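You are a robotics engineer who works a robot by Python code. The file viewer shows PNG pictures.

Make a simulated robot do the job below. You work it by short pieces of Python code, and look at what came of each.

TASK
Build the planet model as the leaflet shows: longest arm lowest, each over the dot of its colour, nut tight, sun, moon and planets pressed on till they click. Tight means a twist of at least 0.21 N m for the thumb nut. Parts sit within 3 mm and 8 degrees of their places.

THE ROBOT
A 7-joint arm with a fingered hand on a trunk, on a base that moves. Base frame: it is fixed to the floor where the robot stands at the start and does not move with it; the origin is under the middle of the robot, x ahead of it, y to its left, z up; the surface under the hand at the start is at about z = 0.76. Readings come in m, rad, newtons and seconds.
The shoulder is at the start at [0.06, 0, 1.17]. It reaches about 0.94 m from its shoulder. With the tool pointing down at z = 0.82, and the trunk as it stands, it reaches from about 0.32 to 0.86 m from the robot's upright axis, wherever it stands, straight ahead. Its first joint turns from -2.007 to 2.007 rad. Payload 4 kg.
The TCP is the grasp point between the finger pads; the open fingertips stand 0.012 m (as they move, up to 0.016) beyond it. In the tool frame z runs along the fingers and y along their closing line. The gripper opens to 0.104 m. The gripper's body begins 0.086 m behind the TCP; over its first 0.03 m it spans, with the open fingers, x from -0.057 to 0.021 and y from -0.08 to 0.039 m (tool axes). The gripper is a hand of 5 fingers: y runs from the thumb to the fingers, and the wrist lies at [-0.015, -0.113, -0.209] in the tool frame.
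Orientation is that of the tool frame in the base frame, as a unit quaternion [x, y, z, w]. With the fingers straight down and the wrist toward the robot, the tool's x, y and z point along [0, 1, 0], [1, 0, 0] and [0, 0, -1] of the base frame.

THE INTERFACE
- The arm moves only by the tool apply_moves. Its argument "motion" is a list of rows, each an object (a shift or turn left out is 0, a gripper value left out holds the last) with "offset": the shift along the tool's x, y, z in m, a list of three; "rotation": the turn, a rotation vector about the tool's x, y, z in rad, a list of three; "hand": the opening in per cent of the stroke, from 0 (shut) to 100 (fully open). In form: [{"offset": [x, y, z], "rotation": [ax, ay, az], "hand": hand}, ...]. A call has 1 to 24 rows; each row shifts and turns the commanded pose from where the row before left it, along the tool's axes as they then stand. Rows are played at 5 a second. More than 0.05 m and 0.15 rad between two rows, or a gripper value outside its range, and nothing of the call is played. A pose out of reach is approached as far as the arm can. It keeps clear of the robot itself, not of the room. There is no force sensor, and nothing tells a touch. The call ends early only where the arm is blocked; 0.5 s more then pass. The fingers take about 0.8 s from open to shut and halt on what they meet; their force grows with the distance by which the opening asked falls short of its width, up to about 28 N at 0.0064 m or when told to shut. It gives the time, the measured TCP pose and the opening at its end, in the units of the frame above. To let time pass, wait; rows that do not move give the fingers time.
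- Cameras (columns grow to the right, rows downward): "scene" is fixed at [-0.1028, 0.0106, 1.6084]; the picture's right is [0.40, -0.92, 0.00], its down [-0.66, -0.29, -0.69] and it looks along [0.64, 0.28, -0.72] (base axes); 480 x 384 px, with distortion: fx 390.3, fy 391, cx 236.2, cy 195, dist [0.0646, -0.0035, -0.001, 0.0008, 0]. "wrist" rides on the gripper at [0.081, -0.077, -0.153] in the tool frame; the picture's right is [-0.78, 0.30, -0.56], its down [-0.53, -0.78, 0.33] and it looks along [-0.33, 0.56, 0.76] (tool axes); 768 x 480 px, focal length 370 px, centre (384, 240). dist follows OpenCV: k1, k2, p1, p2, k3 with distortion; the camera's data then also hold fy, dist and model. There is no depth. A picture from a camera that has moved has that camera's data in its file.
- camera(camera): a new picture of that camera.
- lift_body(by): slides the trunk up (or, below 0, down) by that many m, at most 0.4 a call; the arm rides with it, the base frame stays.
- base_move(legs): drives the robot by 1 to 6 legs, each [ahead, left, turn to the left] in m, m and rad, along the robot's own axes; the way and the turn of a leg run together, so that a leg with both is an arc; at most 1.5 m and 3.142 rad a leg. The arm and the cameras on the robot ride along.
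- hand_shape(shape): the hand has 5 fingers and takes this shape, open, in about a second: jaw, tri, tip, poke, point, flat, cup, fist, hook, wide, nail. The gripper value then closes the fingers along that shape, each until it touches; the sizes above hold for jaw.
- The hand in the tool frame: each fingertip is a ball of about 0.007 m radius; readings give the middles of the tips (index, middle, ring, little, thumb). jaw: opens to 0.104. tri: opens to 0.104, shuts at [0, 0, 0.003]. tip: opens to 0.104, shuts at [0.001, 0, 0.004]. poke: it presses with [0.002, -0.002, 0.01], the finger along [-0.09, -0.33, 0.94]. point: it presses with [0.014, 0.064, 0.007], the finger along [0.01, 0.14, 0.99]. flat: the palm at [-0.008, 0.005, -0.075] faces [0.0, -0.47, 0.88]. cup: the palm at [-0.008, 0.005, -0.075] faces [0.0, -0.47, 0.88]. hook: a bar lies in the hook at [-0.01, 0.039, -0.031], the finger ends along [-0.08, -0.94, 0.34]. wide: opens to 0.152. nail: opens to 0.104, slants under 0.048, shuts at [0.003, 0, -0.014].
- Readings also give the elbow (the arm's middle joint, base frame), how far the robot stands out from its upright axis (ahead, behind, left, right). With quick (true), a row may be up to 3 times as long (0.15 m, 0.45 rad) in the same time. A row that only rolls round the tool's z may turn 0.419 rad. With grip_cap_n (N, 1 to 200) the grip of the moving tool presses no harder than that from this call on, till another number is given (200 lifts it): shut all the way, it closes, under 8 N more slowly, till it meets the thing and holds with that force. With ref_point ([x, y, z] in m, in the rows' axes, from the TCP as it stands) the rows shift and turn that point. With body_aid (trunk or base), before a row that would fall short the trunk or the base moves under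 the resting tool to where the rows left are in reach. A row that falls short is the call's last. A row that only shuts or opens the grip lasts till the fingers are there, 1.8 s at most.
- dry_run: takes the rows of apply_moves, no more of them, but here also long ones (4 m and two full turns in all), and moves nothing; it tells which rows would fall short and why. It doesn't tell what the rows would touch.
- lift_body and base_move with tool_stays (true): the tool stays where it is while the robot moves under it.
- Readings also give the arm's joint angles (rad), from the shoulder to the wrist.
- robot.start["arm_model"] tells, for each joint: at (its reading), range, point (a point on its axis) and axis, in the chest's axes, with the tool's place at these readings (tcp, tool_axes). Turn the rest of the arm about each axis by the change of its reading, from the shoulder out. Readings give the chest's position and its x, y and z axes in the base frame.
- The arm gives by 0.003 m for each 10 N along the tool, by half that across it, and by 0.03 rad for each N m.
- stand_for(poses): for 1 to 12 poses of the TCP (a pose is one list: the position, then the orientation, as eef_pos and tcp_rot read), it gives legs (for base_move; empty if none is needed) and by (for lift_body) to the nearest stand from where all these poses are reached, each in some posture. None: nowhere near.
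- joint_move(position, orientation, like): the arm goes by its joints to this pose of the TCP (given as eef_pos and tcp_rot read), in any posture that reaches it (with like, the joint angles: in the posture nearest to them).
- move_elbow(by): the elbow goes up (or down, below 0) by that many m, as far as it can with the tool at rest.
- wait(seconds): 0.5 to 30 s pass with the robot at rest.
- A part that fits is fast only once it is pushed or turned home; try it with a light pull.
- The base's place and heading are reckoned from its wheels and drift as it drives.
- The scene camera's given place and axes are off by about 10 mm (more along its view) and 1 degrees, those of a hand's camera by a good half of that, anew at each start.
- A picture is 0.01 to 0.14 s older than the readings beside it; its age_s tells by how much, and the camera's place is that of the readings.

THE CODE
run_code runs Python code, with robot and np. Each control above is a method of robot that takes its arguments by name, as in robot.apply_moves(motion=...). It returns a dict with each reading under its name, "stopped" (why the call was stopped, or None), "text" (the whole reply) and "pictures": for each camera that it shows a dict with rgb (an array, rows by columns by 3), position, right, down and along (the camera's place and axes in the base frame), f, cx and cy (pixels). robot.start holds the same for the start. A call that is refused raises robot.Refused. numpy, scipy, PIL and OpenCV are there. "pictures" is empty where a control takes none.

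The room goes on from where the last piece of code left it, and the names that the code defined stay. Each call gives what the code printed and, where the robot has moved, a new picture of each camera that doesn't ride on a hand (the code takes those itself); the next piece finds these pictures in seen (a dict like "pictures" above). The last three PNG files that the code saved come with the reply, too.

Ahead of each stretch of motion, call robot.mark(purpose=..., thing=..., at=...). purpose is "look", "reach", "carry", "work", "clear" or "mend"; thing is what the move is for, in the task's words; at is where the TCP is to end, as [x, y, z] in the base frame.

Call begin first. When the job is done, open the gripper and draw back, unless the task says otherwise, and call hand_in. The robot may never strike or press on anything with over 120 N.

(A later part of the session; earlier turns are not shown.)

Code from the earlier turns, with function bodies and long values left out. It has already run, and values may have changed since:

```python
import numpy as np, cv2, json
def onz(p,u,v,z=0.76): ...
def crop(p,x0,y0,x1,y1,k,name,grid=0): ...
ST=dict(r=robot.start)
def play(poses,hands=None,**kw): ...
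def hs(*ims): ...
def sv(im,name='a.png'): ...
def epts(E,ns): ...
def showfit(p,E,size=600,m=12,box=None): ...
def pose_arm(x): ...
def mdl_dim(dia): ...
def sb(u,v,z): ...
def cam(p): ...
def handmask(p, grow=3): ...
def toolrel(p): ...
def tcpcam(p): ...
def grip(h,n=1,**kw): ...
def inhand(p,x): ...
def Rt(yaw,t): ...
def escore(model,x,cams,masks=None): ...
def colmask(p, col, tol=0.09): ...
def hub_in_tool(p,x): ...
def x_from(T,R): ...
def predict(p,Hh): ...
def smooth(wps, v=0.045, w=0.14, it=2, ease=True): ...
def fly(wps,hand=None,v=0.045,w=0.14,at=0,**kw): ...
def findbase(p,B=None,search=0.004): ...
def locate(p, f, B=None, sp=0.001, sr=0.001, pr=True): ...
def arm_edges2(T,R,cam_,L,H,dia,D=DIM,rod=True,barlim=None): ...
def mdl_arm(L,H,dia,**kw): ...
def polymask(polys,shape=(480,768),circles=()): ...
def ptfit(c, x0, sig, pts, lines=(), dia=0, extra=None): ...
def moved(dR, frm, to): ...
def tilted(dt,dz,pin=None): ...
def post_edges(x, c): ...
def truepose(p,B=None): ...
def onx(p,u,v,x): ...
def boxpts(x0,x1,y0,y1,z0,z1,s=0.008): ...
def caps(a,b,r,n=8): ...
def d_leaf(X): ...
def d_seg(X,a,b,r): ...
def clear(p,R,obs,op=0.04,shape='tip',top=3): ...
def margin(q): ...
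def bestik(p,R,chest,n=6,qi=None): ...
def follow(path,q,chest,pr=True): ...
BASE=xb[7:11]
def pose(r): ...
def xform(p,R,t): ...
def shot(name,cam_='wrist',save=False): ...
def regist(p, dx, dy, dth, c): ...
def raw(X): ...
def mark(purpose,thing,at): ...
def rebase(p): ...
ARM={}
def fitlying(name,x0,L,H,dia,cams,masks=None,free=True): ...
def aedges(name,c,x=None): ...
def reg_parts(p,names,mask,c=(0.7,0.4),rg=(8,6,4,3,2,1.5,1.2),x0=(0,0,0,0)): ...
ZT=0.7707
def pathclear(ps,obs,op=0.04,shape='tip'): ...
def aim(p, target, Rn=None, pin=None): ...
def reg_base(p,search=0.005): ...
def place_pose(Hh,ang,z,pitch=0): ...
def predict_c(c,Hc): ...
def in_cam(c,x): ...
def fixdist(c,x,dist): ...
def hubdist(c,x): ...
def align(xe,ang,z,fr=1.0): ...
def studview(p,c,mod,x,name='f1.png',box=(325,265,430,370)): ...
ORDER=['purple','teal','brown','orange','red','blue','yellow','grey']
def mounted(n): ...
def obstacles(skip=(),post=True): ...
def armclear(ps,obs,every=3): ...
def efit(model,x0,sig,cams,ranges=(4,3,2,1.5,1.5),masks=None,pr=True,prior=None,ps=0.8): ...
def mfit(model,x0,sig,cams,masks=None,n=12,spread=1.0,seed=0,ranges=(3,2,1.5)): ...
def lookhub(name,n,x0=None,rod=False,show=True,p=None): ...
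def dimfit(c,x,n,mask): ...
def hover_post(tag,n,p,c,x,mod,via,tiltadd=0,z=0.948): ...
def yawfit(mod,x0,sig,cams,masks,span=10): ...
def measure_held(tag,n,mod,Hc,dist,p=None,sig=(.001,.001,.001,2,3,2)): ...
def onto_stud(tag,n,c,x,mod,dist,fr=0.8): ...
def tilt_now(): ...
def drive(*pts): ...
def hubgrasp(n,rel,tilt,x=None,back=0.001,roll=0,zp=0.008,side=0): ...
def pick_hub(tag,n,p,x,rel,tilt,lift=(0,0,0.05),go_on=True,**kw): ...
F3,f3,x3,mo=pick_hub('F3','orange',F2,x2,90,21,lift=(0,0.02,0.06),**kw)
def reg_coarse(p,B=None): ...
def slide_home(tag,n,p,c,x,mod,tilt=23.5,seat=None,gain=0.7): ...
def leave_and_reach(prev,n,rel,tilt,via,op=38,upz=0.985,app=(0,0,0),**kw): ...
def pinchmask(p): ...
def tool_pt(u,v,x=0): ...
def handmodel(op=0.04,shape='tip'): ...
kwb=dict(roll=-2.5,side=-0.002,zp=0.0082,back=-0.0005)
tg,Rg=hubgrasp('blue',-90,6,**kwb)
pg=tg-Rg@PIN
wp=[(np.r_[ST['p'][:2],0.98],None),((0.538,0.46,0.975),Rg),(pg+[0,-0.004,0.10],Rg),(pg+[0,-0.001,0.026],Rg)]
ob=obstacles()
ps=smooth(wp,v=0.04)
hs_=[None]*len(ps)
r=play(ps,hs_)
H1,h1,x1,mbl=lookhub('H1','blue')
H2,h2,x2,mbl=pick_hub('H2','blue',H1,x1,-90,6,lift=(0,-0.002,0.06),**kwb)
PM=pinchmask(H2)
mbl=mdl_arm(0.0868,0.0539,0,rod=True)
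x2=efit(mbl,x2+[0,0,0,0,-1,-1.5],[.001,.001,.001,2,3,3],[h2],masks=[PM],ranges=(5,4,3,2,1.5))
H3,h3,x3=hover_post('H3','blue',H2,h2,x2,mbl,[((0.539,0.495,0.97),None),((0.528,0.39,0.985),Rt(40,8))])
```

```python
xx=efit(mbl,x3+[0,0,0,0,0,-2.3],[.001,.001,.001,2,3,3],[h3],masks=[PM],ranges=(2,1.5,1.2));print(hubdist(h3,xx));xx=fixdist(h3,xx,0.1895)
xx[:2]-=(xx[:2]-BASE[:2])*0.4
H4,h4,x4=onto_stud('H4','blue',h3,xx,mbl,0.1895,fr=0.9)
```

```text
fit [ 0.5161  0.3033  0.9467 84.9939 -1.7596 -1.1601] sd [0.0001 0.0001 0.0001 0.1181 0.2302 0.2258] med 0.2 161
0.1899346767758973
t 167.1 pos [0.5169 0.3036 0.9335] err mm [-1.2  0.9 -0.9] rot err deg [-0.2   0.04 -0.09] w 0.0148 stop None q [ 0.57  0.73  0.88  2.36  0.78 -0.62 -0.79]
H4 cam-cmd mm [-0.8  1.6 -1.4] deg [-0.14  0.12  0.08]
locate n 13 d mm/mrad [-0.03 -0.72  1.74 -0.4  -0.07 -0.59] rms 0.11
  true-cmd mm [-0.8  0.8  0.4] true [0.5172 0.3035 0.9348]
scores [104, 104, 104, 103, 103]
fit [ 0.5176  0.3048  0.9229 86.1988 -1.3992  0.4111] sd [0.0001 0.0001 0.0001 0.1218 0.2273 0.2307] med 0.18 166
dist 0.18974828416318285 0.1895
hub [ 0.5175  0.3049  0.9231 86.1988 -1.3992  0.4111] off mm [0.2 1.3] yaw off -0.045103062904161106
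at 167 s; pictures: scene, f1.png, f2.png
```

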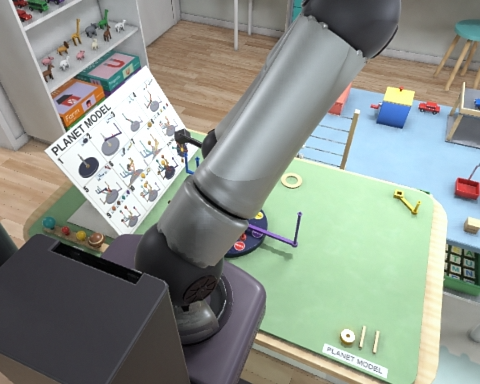

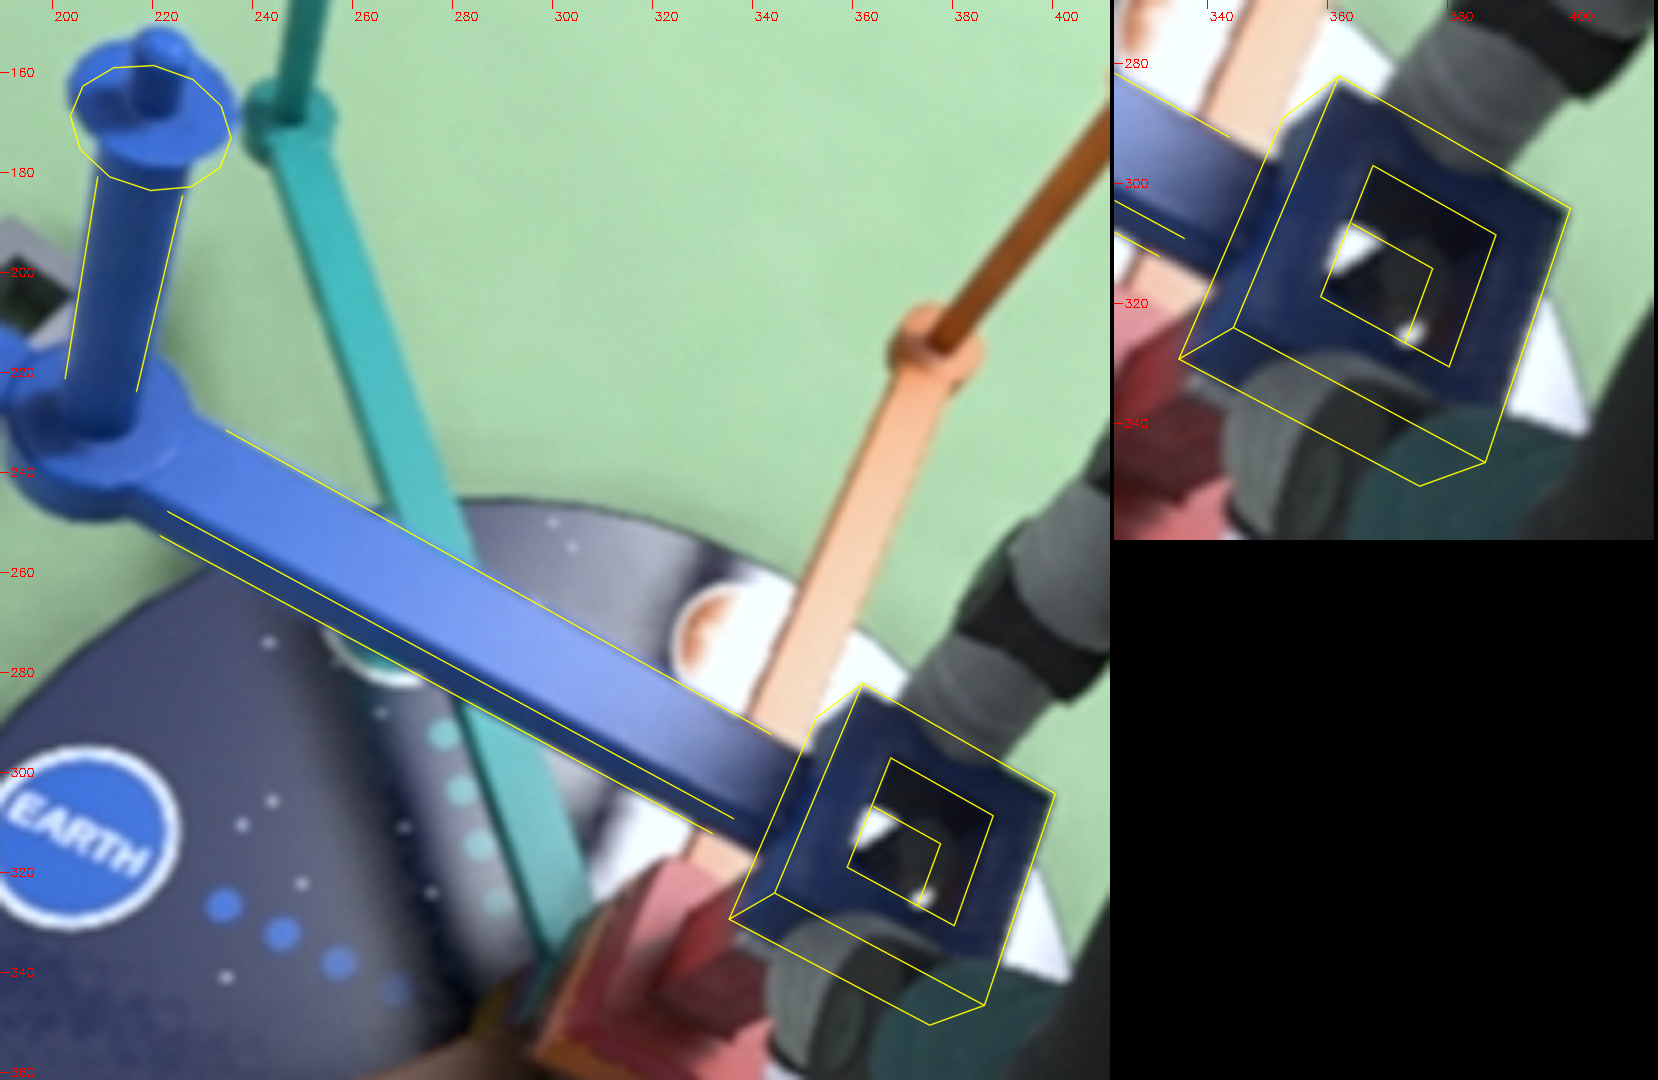

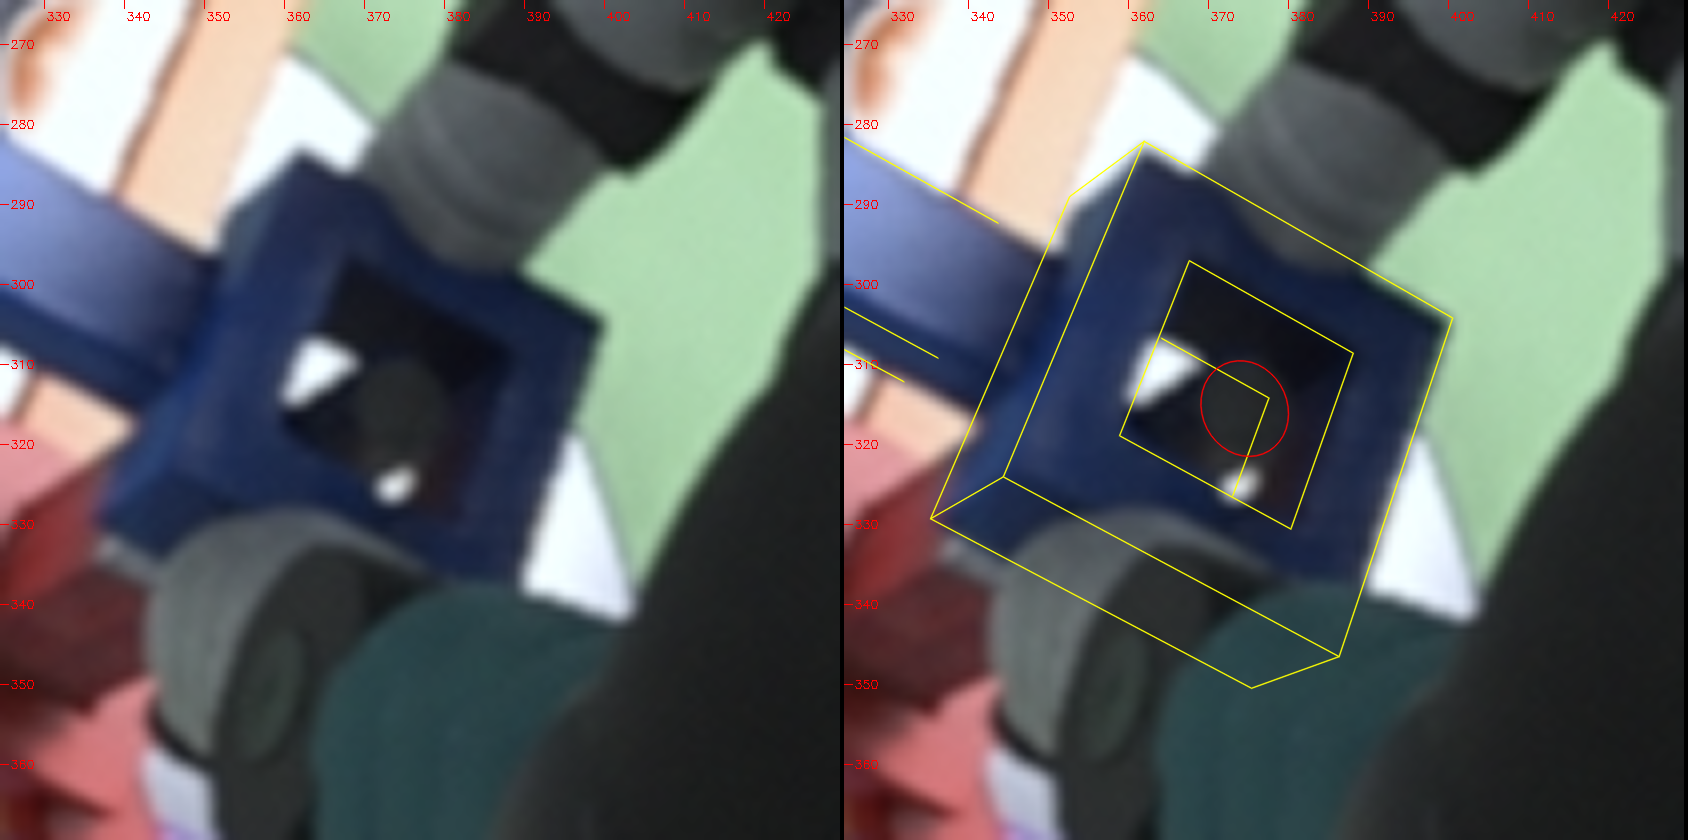

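```python
mbl=mdl_arm(0.0868,0.0539,0,rod=False)
H5,h5,x5=slide_home('H5','blue',H4,h4,x4,mbl,tilt=16,seat=0.8643,gain=0.6)
```

```text
locate n 13 d mm/mrad [-0.03 -0.72  1.74 -0.4  -0.07 -0.59] rms 0.11
  true-cmd mm [-0.8  0.8  0.4] true [0.5172 0.3035 0.9348]
t 169.4 pos [0.5179 0.3024 0.8976] err mm [-0.   0.5  0.3] rot err deg [-0.28 -0.04 -0.1 ] w 0.0143 stop None q [ 0.55  0.89  0.82  2.34  0.64 -0.73 -0.74]
H5a cam-cmd mm [-1.2  0.6  0.3] deg [-0.2  -0.03 -0.05]
locate n 13 d mm/mrad [ 0.19  0.03  0.11 -0.1  -0.1   0.53] rms 0.12
  true-cmd mm [-0.9  0.6  0.4] true [0.517  0.3025 0.8977]
fit [ 0.5171  0.3035  0.8857 85.8479 -0.8759  2.3422] sd [0.0001 0.0001 0.0003 0.1856 0.4046 0.4589] med 0.26 154
pred [ 0.5173  0.3039  0.886  86.1287 -1.3665  0.2568]
t 170.4 pos [0.5177 0.3018 0.8782] err mm [-0.2  0.5  0.8] rot err deg [-0.15 -0.22  0.04] w 0.0143 stop None q [ 0.68  1.04  0.82  2.33  0.4  -0.71 -0.66]
H5b cam-cmd mm [ 0.7  1.4 -0.5] deg [-0.17 -0.25  0.16]
locate n 12 d mm/mrad [-1.51 -0.79  1.03 -0.08  0.3  -0.14] rms 0.13
  true-cmd mm [-0.8  0.5  0.5] true [0.5171 0.3019 0.878 ]
t 171.0 pos [0.5183 0.3024 0.875 ] err mm [0.4 1.1 1.6] rot err deg [-0.15 -0.39  0.02] w 0.0144 stop None q [ 0.68  1.06  0.82  2.33  0.38 -0.72 -0.65]
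H5c cam-cmd mm [0.1 1.1 3.1] deg [-0.2  -0.38  0.12]
locate n 12 d mm/mrad [-0.94 -0.6  -0.7   0.13  0.22 -0.1 ] rms 0.15
  true-cmd mm [-0.9  0.5  2.4] true [0.517  0.3018 0.8758]
fit [ 0.5172  0.3035  0.8649 85.4905  0.417   0.1002] sd [0.0001 0.0001 0.0002 0.1527 0.343  0.2268] med 0.28 145
at 171 s; pictures: scene, f2.png, f1.png
```

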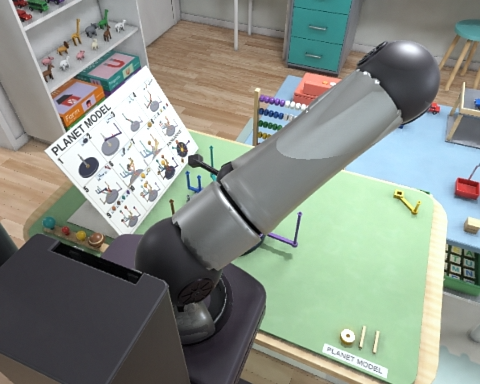

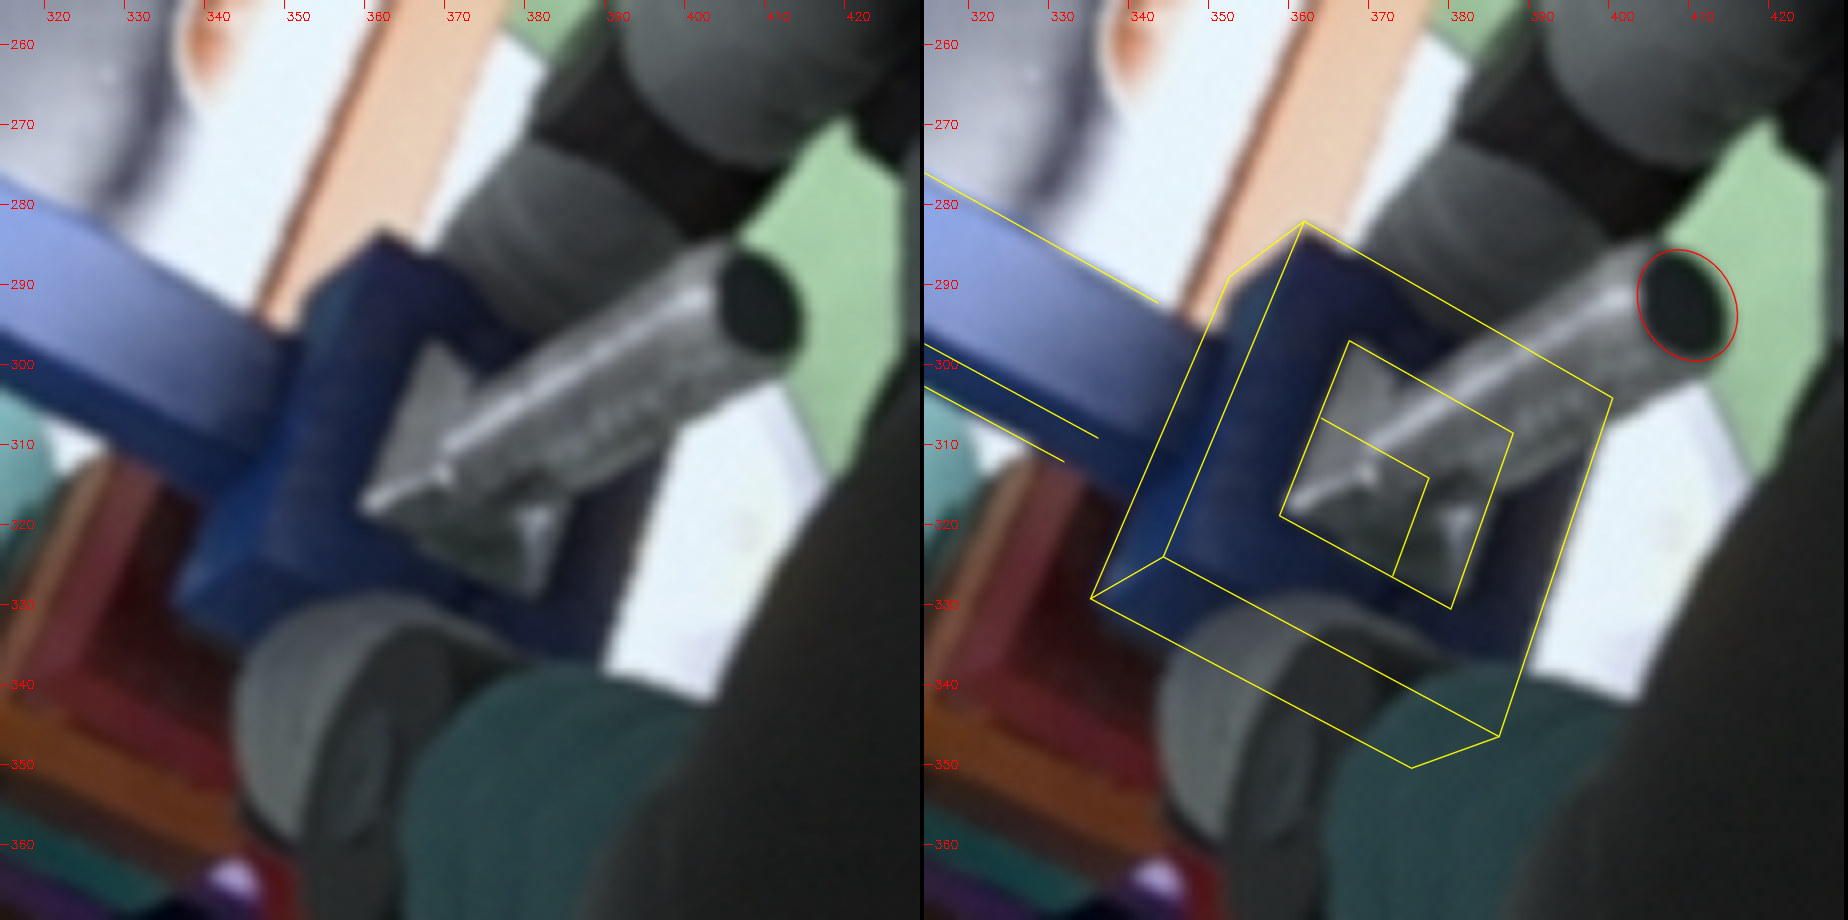

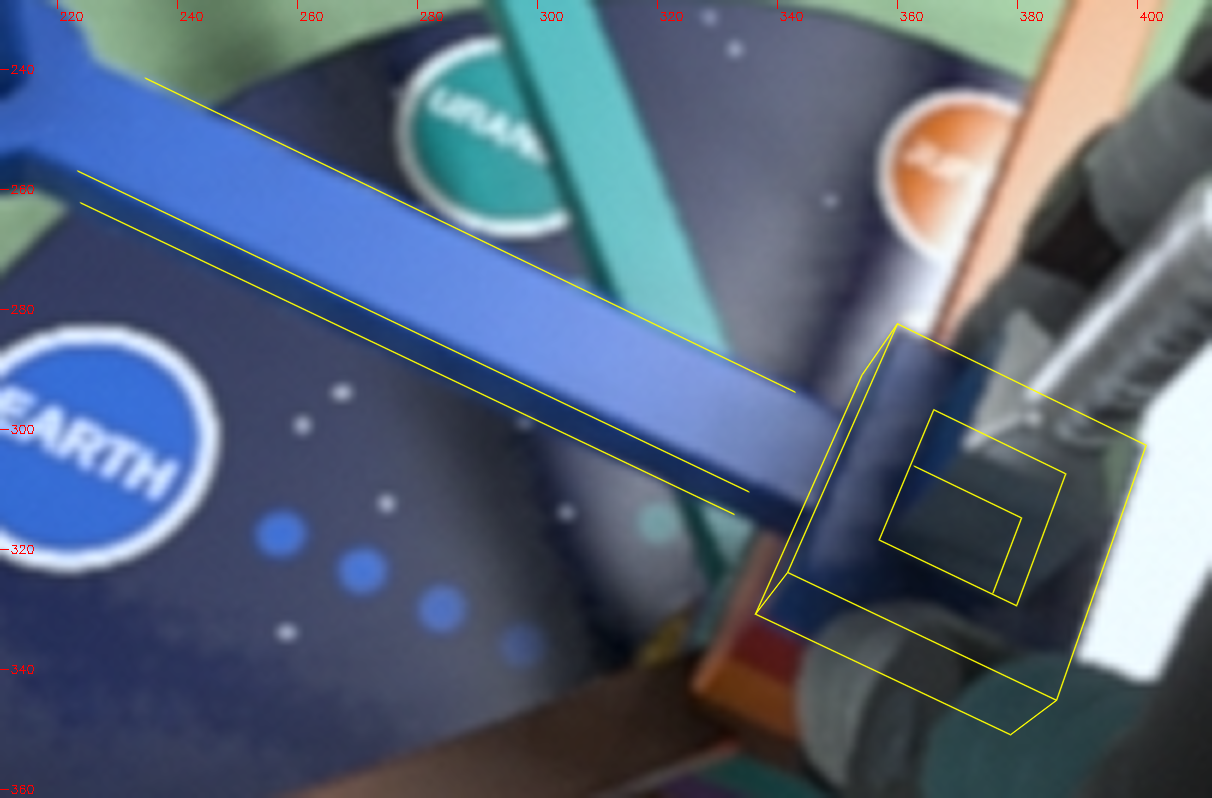

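```python
HH=0.0127
for n in ORDER[:6]: mounted(n)
ARM['yellow']['x'][:3]=[0.8135,-0.1005,ZT]
leave_and_reach('blue','yellow',-225,8,[((0.68,0.12,0.975),None)],upz=0.98)
I1,i1,x1,my=lookhub('I1','yellow')
```

```text
16 [(32, 'thumb', 'yellowrod0', 13), (33, 'thumb', 'post', 0)] ([(117, 'redrod0', 0), (124, 'yellowrod0', 16)], 'joint margin', np.float64(0.31), array([ 0.63,  1.65,  0.31,  0.4 ,  0.31,  0.69, -0.89])) at grasp [(22, 'thumb', 'yellowrod0'), (33, 'curl', 'yellowrod0'), (34, 'body', 'yellowrod0')]
t 173.3 pos [0.5177 0.3026 0.8734] err mm [-0.2  1.3 -0. ] rot err deg [-0.24 -0.15  0.13] w 0.039 stop None q [ 0.68  1.06  0.82  2.33  0.38 -0.72 -0.66]
t 177.6 pos [ 0.8121 -0.1008  0.8068] err mm [-2.4  1.4  0.9] rot err deg [ 0.11 -0.07  0.05] w 0.039 stop None q [ 0.61  1.54  0.19  0.54  0.49  0.66 -0.95]
I1 cam-cmd mm [-2.2  2.6  1.5] deg [ 0.07 -0.01  0.05]
scores [119, 119, 119, 119, 118]
fit [  0.8152  -0.0986   0.7716 224.607    0.001   -0.0032] sd [0.0001 0.0001 0.0003 0.088  0.0249 0.0249] med 0.14 161
pinch-hub mm [-3.9 -0.4 32.6]
at 178 s; pictures: scene, f1.png
```

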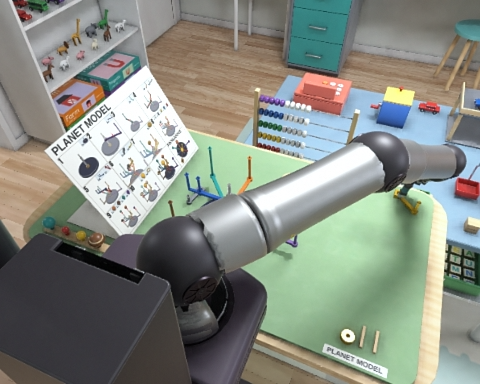

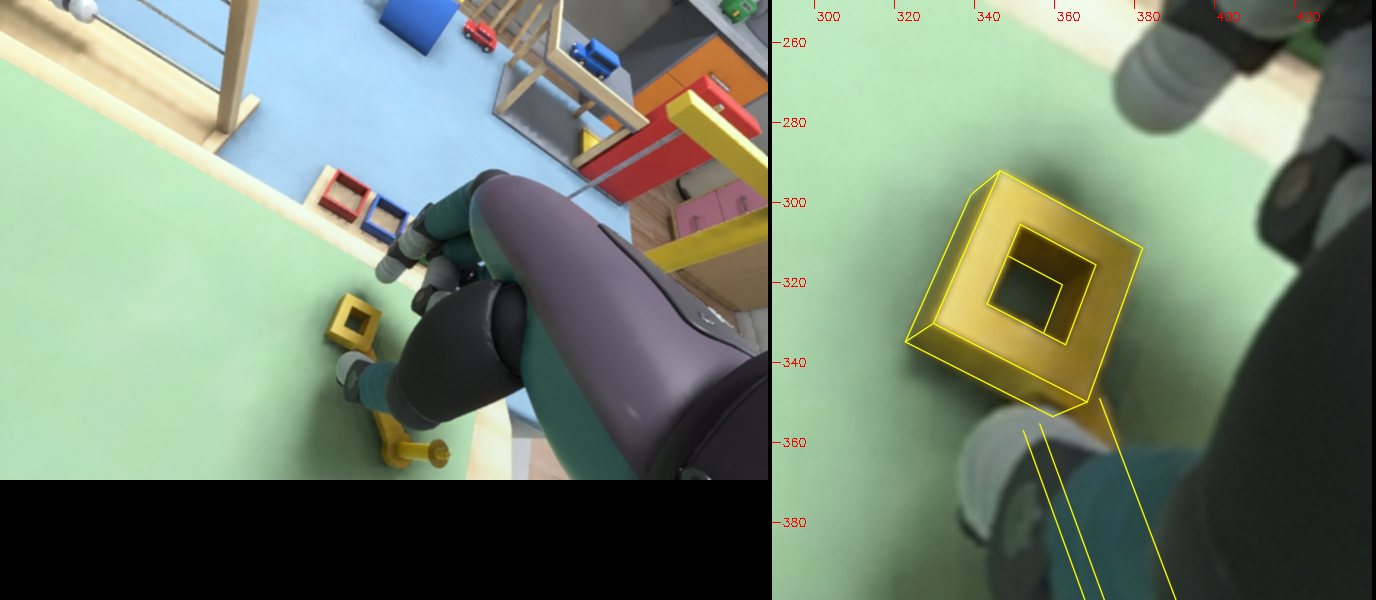

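```python
PM=pinchmask(H2)
I2,i2,x2,my=pick_hub('I2','yellow',I1,x1,-225,8,zp=0.0078,back=-0.001,lift=(-0.005,0.005,0.06))
PM=pinchmask(I2);x2=efit(my,x2,[.001,.001,.001,2,3,3],[i2],masks=[PM]);Sx=shot('S','scene')
sv(hs(showfit(i2,aedges('yellow',i2['position'],x2),800),showfit(Sx,aedges('yellow',Sx['position'],x2),500,m=20)),'f2.png')
```

```text
t 178.6 pos [ 0.8178 -0.1001  0.7817] err mm [-0.6  0.7  0.5] rot err deg [0.27 0.   0.31] w 0.039 stop None q [ 0.6   1.63  0.18  0.44  0.48  0.67 -0.92]
I2a cam-cmd mm [1.  1.2 0.9] deg [ 0.12 -0.04  0.36]
scores [127, 127, 127, 76, 72]
fit [  0.8168  -0.0998   0.7719 224.581   -0.0006  -0.0052] sd [0.0001 0.0001 0.0003 0.0855 0.0249 0.0249] med 0.16 183
pinch-hub mm [1.6 0.9 6.9]
left to go [-1.6  0.1  0.9] [[0.0004, 0.0271, 0.0041], [-0.0087, -0.0043, -0.0471], [-0.0251, -0.0063, -0.055], [-0.037, -0.0083, -0.062], [-0.0001, -0.0279, 0.0033]]
t 180.0 pos [ 0.8175 -0.0995  0.7822] err mm [0.4 1.3 0.3] rot err deg [ 0.11 -0.15  0.14] w 0.0164 stop None q [ 0.6   1.62  0.18  0.44  0.48  0.66 -0.92]
[[0.0011, 0.014, 0.0042], [-0.0084, -0.0031, -0.0504], [-0.0251, -0.0075, -0.0581], [-0.0357, -0.0079, -0.0655], [0.0004, -0.0183, 0.0032]]
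t 181.5 pos [ 0.8129 -0.0948  0.8407] err mm [ 0.8  1.  -1.2] rot err deg [ 0.11 -0.15  0.14] w 0.0133 stop None q [ 0.62  1.43  0.19  0.66  0.48  0.63 -0.92]
I2b cam-cmd mm [-1.1  0.5 -0.3] deg [ 0.14 -0.04  0.28]
scores [102, 102, 102, 101, 101]
fit [   0.8101   -0.096     0.8303 -134.9583    0.8403    0.4639] sd [0.0001 0.0001 0.0003 0.1748 0.3419 0.3596] med 0.19 133
in hand (array([-0.0023, -0.0009,  0.0111]), array([ 0.2669, -0.922 , -0.0034])) dist 0.18925984684102637 [[-0.0004, 0.0142, 0.0041], [-0.0098, -0.0022, -0.059], [-0.0242, -0.0054, -0.0648], [-0.0375, -0.0061, -0.0705], [0.0004, -0.0183, 0.0032]]
fit [   0.8103   -0.096     0.83   -135.0814    0.5639    0.2485] sd [0.0002 0.0001 0.0003 0.1646 0.3253 0.3546] med 0.19 139
at 182 s; pictures: scene, f1.png, f2.png
```

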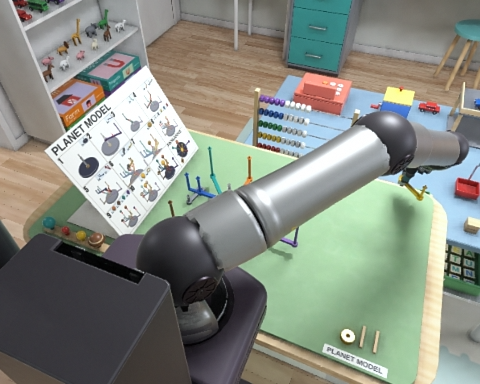

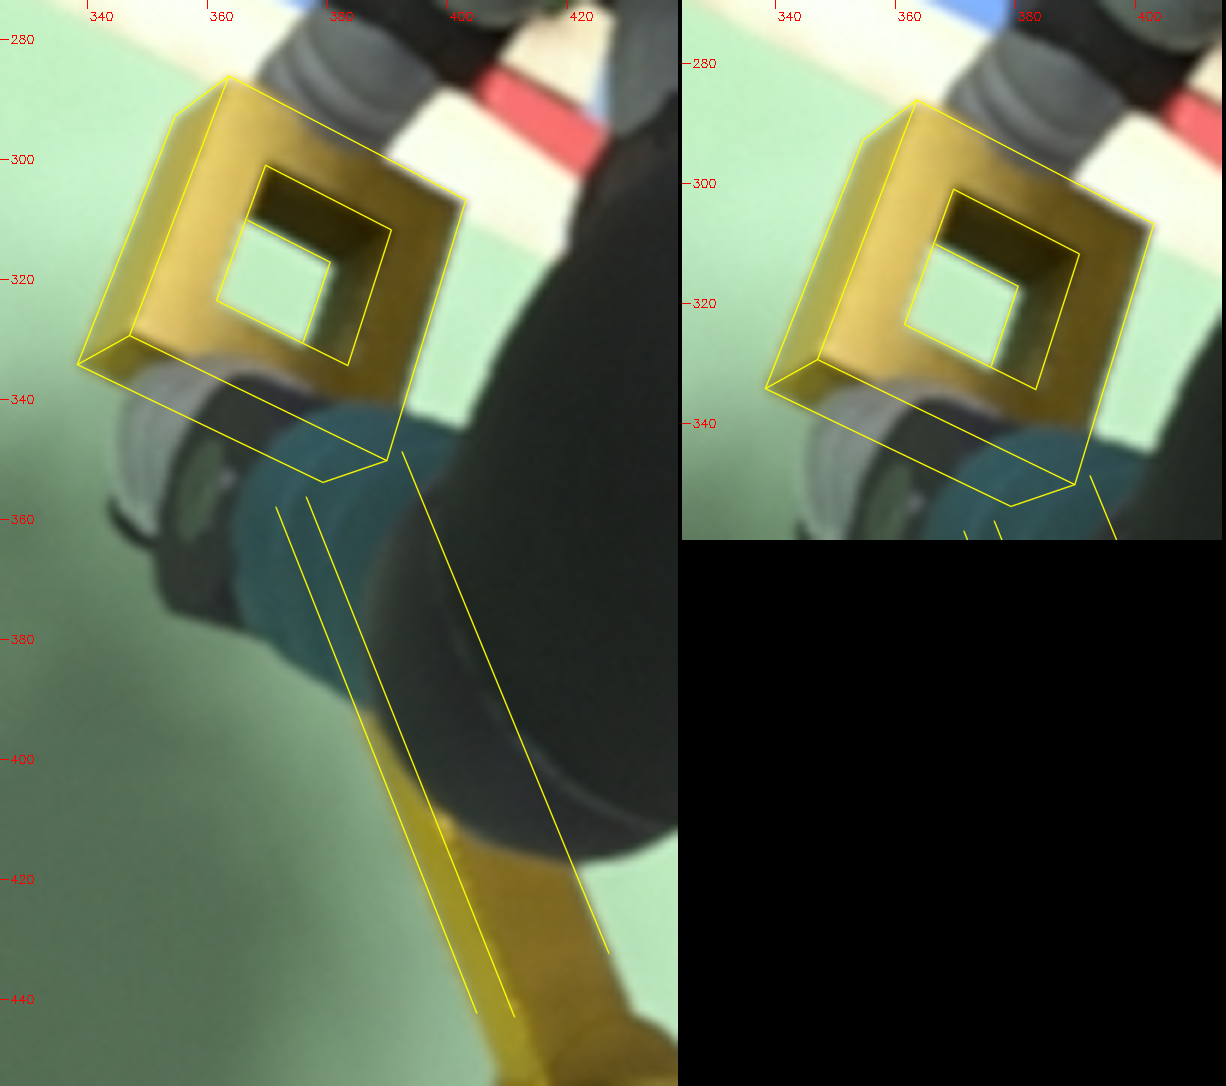

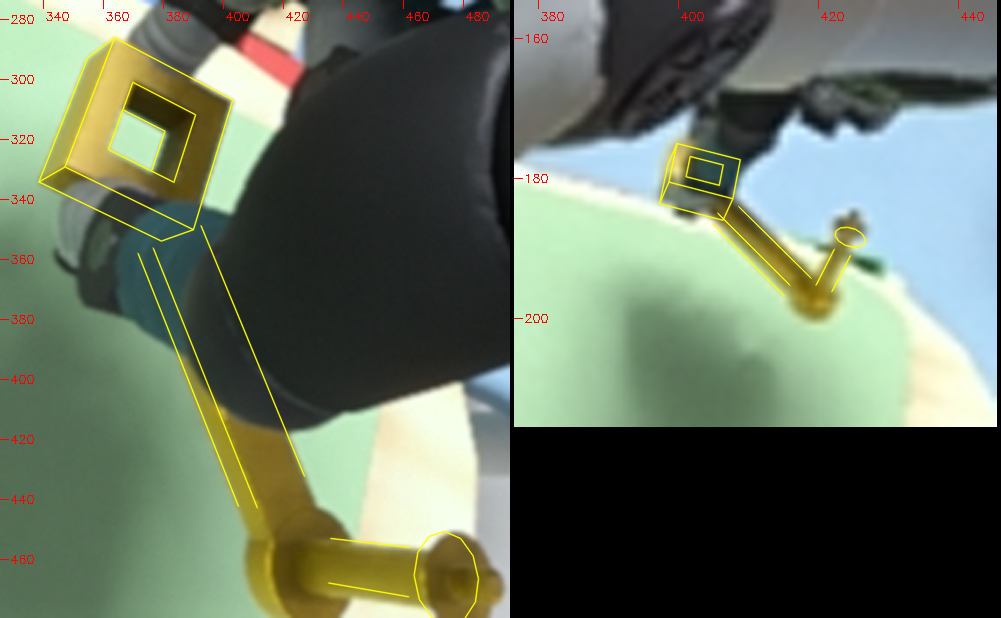

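```python
I3,i3,x3=hover_post('I3','yellow',I2,i2,x2,my,[((0.76,-0.03,0.93),Rt(15,8)),((0.60,0.20,0.99),Rt(65,8))])
assert np.abs(x3[:2]-BASE[:2]).max()<0.005 and abs(x3[4])<5 and abs(x3[5])<5
xx=x3.copy();xx[:2]-=np.sign(xx[:2]-BASE[:2])*np.minimum(np.abs(xx[:2]-BASE[:2])*0.4,0.0009)
I4,i4,x4=onto_stud('I4','yellow',i3,xx,my,0.1893,fr=0.8)
```

```text
place yaw/tilt [-86.1374   7.9162   0.5386] up in tool [ 0.1377 -0.0093 -0.9904]
14 [(17, 'index', 'post', 13), (29, 'index', 'post', 12)] ([(196, 'purplerod0', 13), (203, 'post', 13)], 'joint margin', np.float64(0.72), array([ 0.59,  0.78,  0.71,  1.89,  0.26,  0.72, -1.68]))
t 185.4 pos [0.5144 0.3061 0.9611] err mm [-2.1  2.6  2. ] rot err deg [ 0.04  0.1  -0.08] w 0.0133 stop None q [ 0.58  0.76  0.69  1.9   0.29  0.73 -1.7 ]
I3 cam-cmd mm [-1.9  3.4  2.8] deg [0.02 0.03 0.12]
locate n 20 d mm/mrad [ 1.38 -0.91 -1.15 -0.35 -0.37 -1.32] rms 0.14
  true-cmd mm [-0.4  2.4  1.6] true [0.5161 0.3059 0.9607]
scores [77, 77, 77, 77, 77]
fit [  0.5164   0.3046   0.9498 -48.5861   0.1759  -1.3921] sd [0.0001 0.0002 0.0003 0.2269 0.4833 0.4649] med 0.18 121
dist 0.1888046193438224 0.18957760993138564
hub [  0.5167   0.3048   0.9491 -48.5861   0.1759  -1.3921] off mm [-0.6  1.3] yaw off 0.17000759671350352
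t 187.1 pos [0.5154 0.3025 0.9314] err mm [-1.3 -0.1 -0.6] rot err deg [-0.04  0.08  0.17] w 0.0133 stop None q [ 0.58  0.83  0.68  1.9   0.27  0.66 -1.74]
I4 cam-cmd mm [-0.4  0.4 -1. ] deg [-0.33  0.01  0.24]
locate n 20 d mm/mrad [-0.06 -0.38  0.56  0.48 -0.1  -1.31] rms 0.11
  true-cmd mm [-0.4 -0.  -0.4] true [0.5163 0.3026 0.9315]
scores [79, 78, 78, 78, 78]
fit [  0.5173   0.3013   0.9203 -49.5731  -1.6164  -0.4446] sd [0.0001 0.0001 0.0002 0.2003 0.3821 0.4001] med 0.21 123
dist 0.18924182855310442 0.1893
hub [  0.5173   0.3013   0.9202 -49.5731  -1.6164  -0.4446] off mm [ 0.  -2.3] yaw off -0.8170653501937011
at 187 s; pictures: scene, f1.png, f2.png
```

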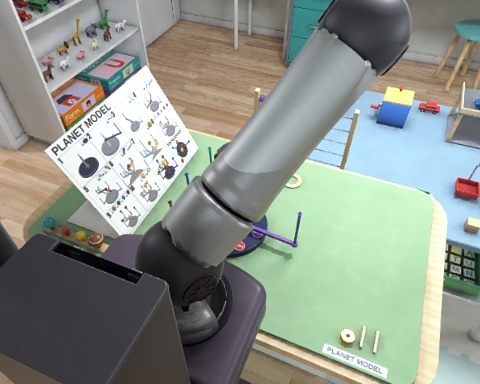

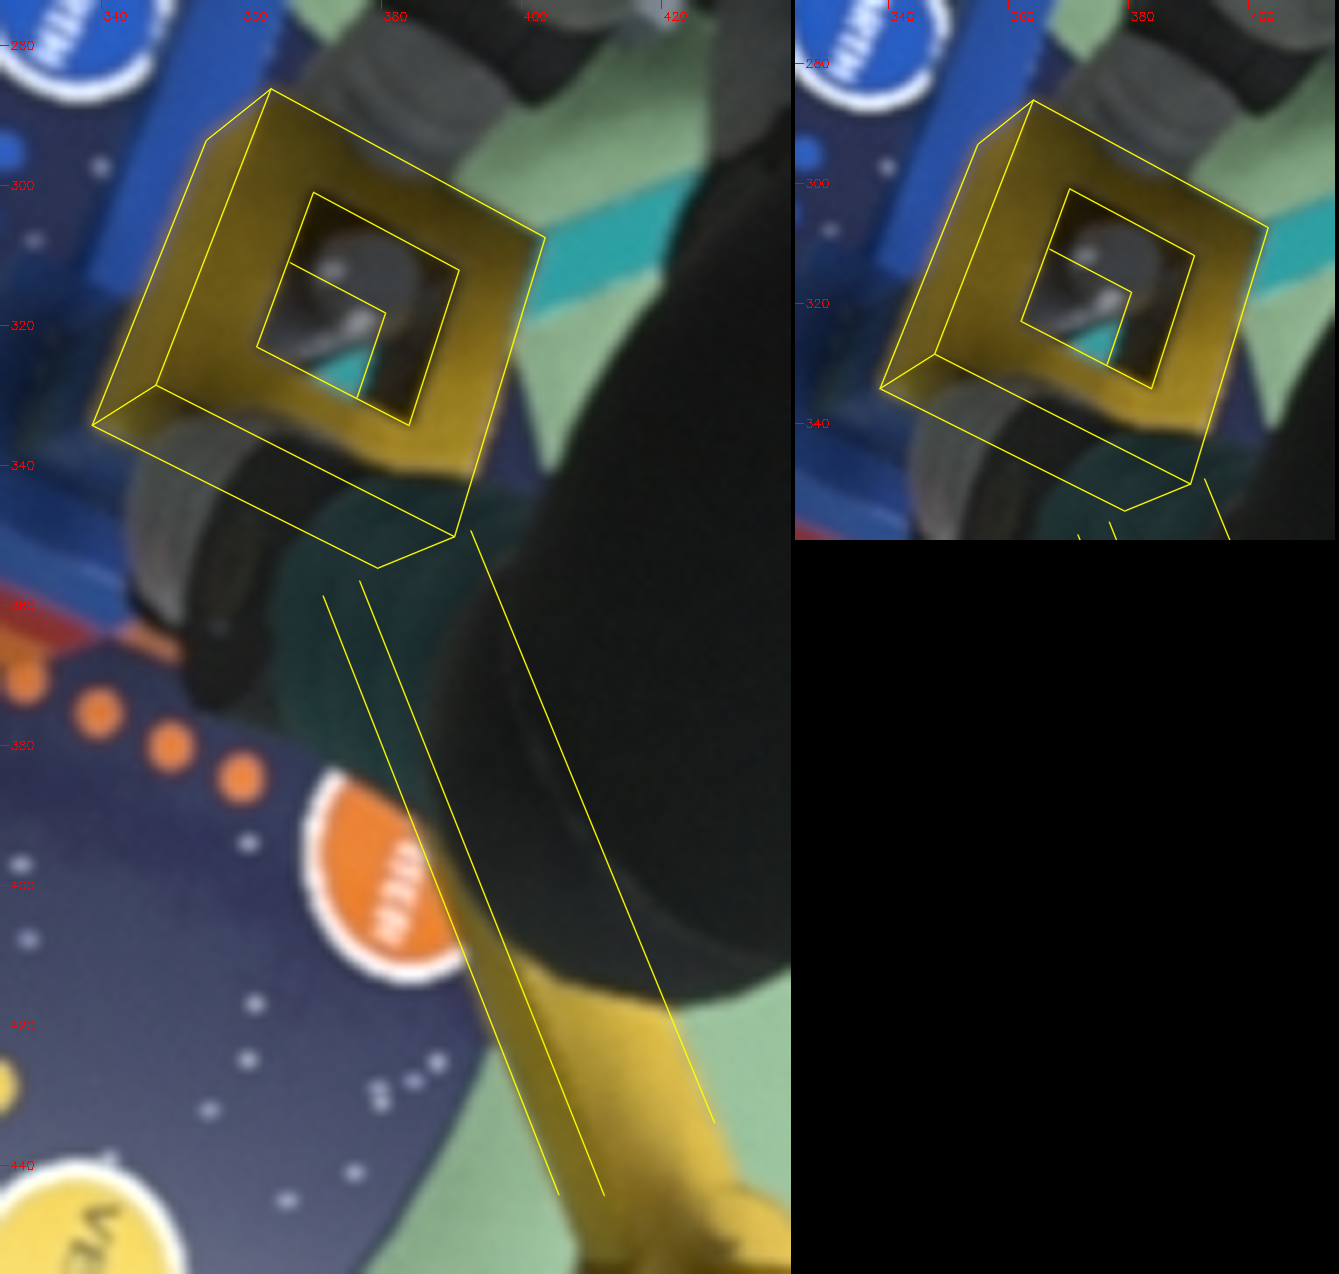

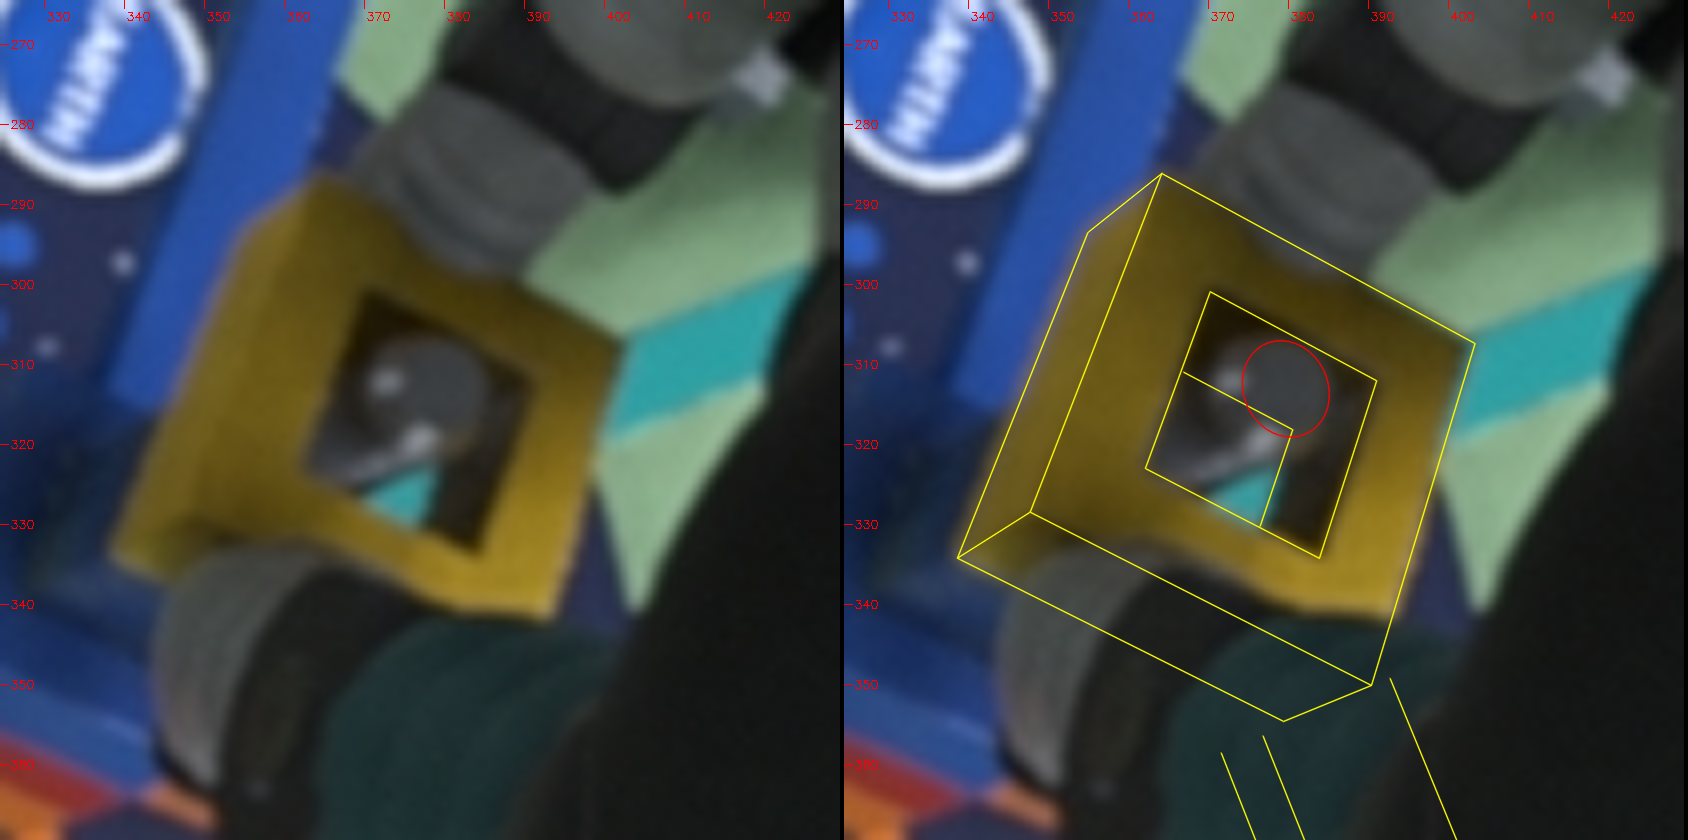

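```python
I5,i5,x5=slide_home('I5','yellow',I4,i4,x4,my,tilt=15,seat=0.8774,gain=0.8)
```

```text
locate n 20 d mm/mrad [-0.06 -0.38  0.56  0.48 -0.1  -1.31] rms 0.11
  true-cmd mm [-0.4 -0.  -0.4] true [0.5163 0.3026 0.9315]
t 189.1 pos [0.5165 0.3049 0.898 ] err mm [-0.1  0.5  0.3] rot err deg [-0.04  0.08  0.17] w 0.0133 stop None q [ 0.56  0.92  0.65  1.89  0.24  0.59 -1.77]
I5a cam-cmd mm [-0.2  1.4 -0. ] deg [-0.35 -0.06  0.24]
locate n 16 d mm/mrad [-0.07 -0.65 -0.24  0.13  0.33 -0.58] rms 0.17
  true-cmd mm [-0.3  0.7 -0.3] true [0.5164 0.3052 0.8974]
fit [  0.5169   0.3038   0.8863 -49.48    -2.0569  -3.3786] sd [0.0001 0.0002 0.0003 0.2486 0.514  0.5668] med 0.32 114
pred [  0.5174   0.3039   0.8862 -49.5317  -1.6793  -0.4323]
t 190.2 pos [0.5172 0.3048 0.8911] err mm [0.2 0.6 0.3] rot err deg [ 0.02 -0.28  0.12] w 0.0133 stop None q [ 0.51  0.98  0.6   1.78  0.24  0.74 -1.7 ]
I5b cam-cmd mm [-1.3  1.6  0.4] deg [ 0.03 -0.23  0.19]
locate n 10 d mm/mrad [ 0.73 -1.25 -1.2   0.15 -0.04 -1.06] rms 0.09
  true-cmd mm [-0.5  0.4 -0.8] true [0.5166 0.3046 0.8901]
t 190.6 pos [0.5169 0.3054 0.8882] err mm [-0.1  1.2  1.4] rot err deg [ 0.27 -0.17  0.21] w 0.0133 stop None q [ 0.5   0.99  0.6   1.78  0.24  0.74 -1.7 ]
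I5c cam-cmd mm [-0.5  1.1  1.4] deg [ 0.14 -0.2   0.17]
locate n 10 d mm/mrad [ 0.09 -0.55 -0.19  0.18  0.07 -0.07] rms 0.07
  true-cmd mm [-0.4  0.5  1.2] true [0.5167 0.3048 0.888 ]
fit [  0.5171   0.3037   0.8772 -48.7007   0.1036  -0.2092] sd [0.0001 0.0001 0.0003 0.1533 0.327  0.2281] med 0.23 108
at 191 s; pictures: scene, f2.png, f1.png
```

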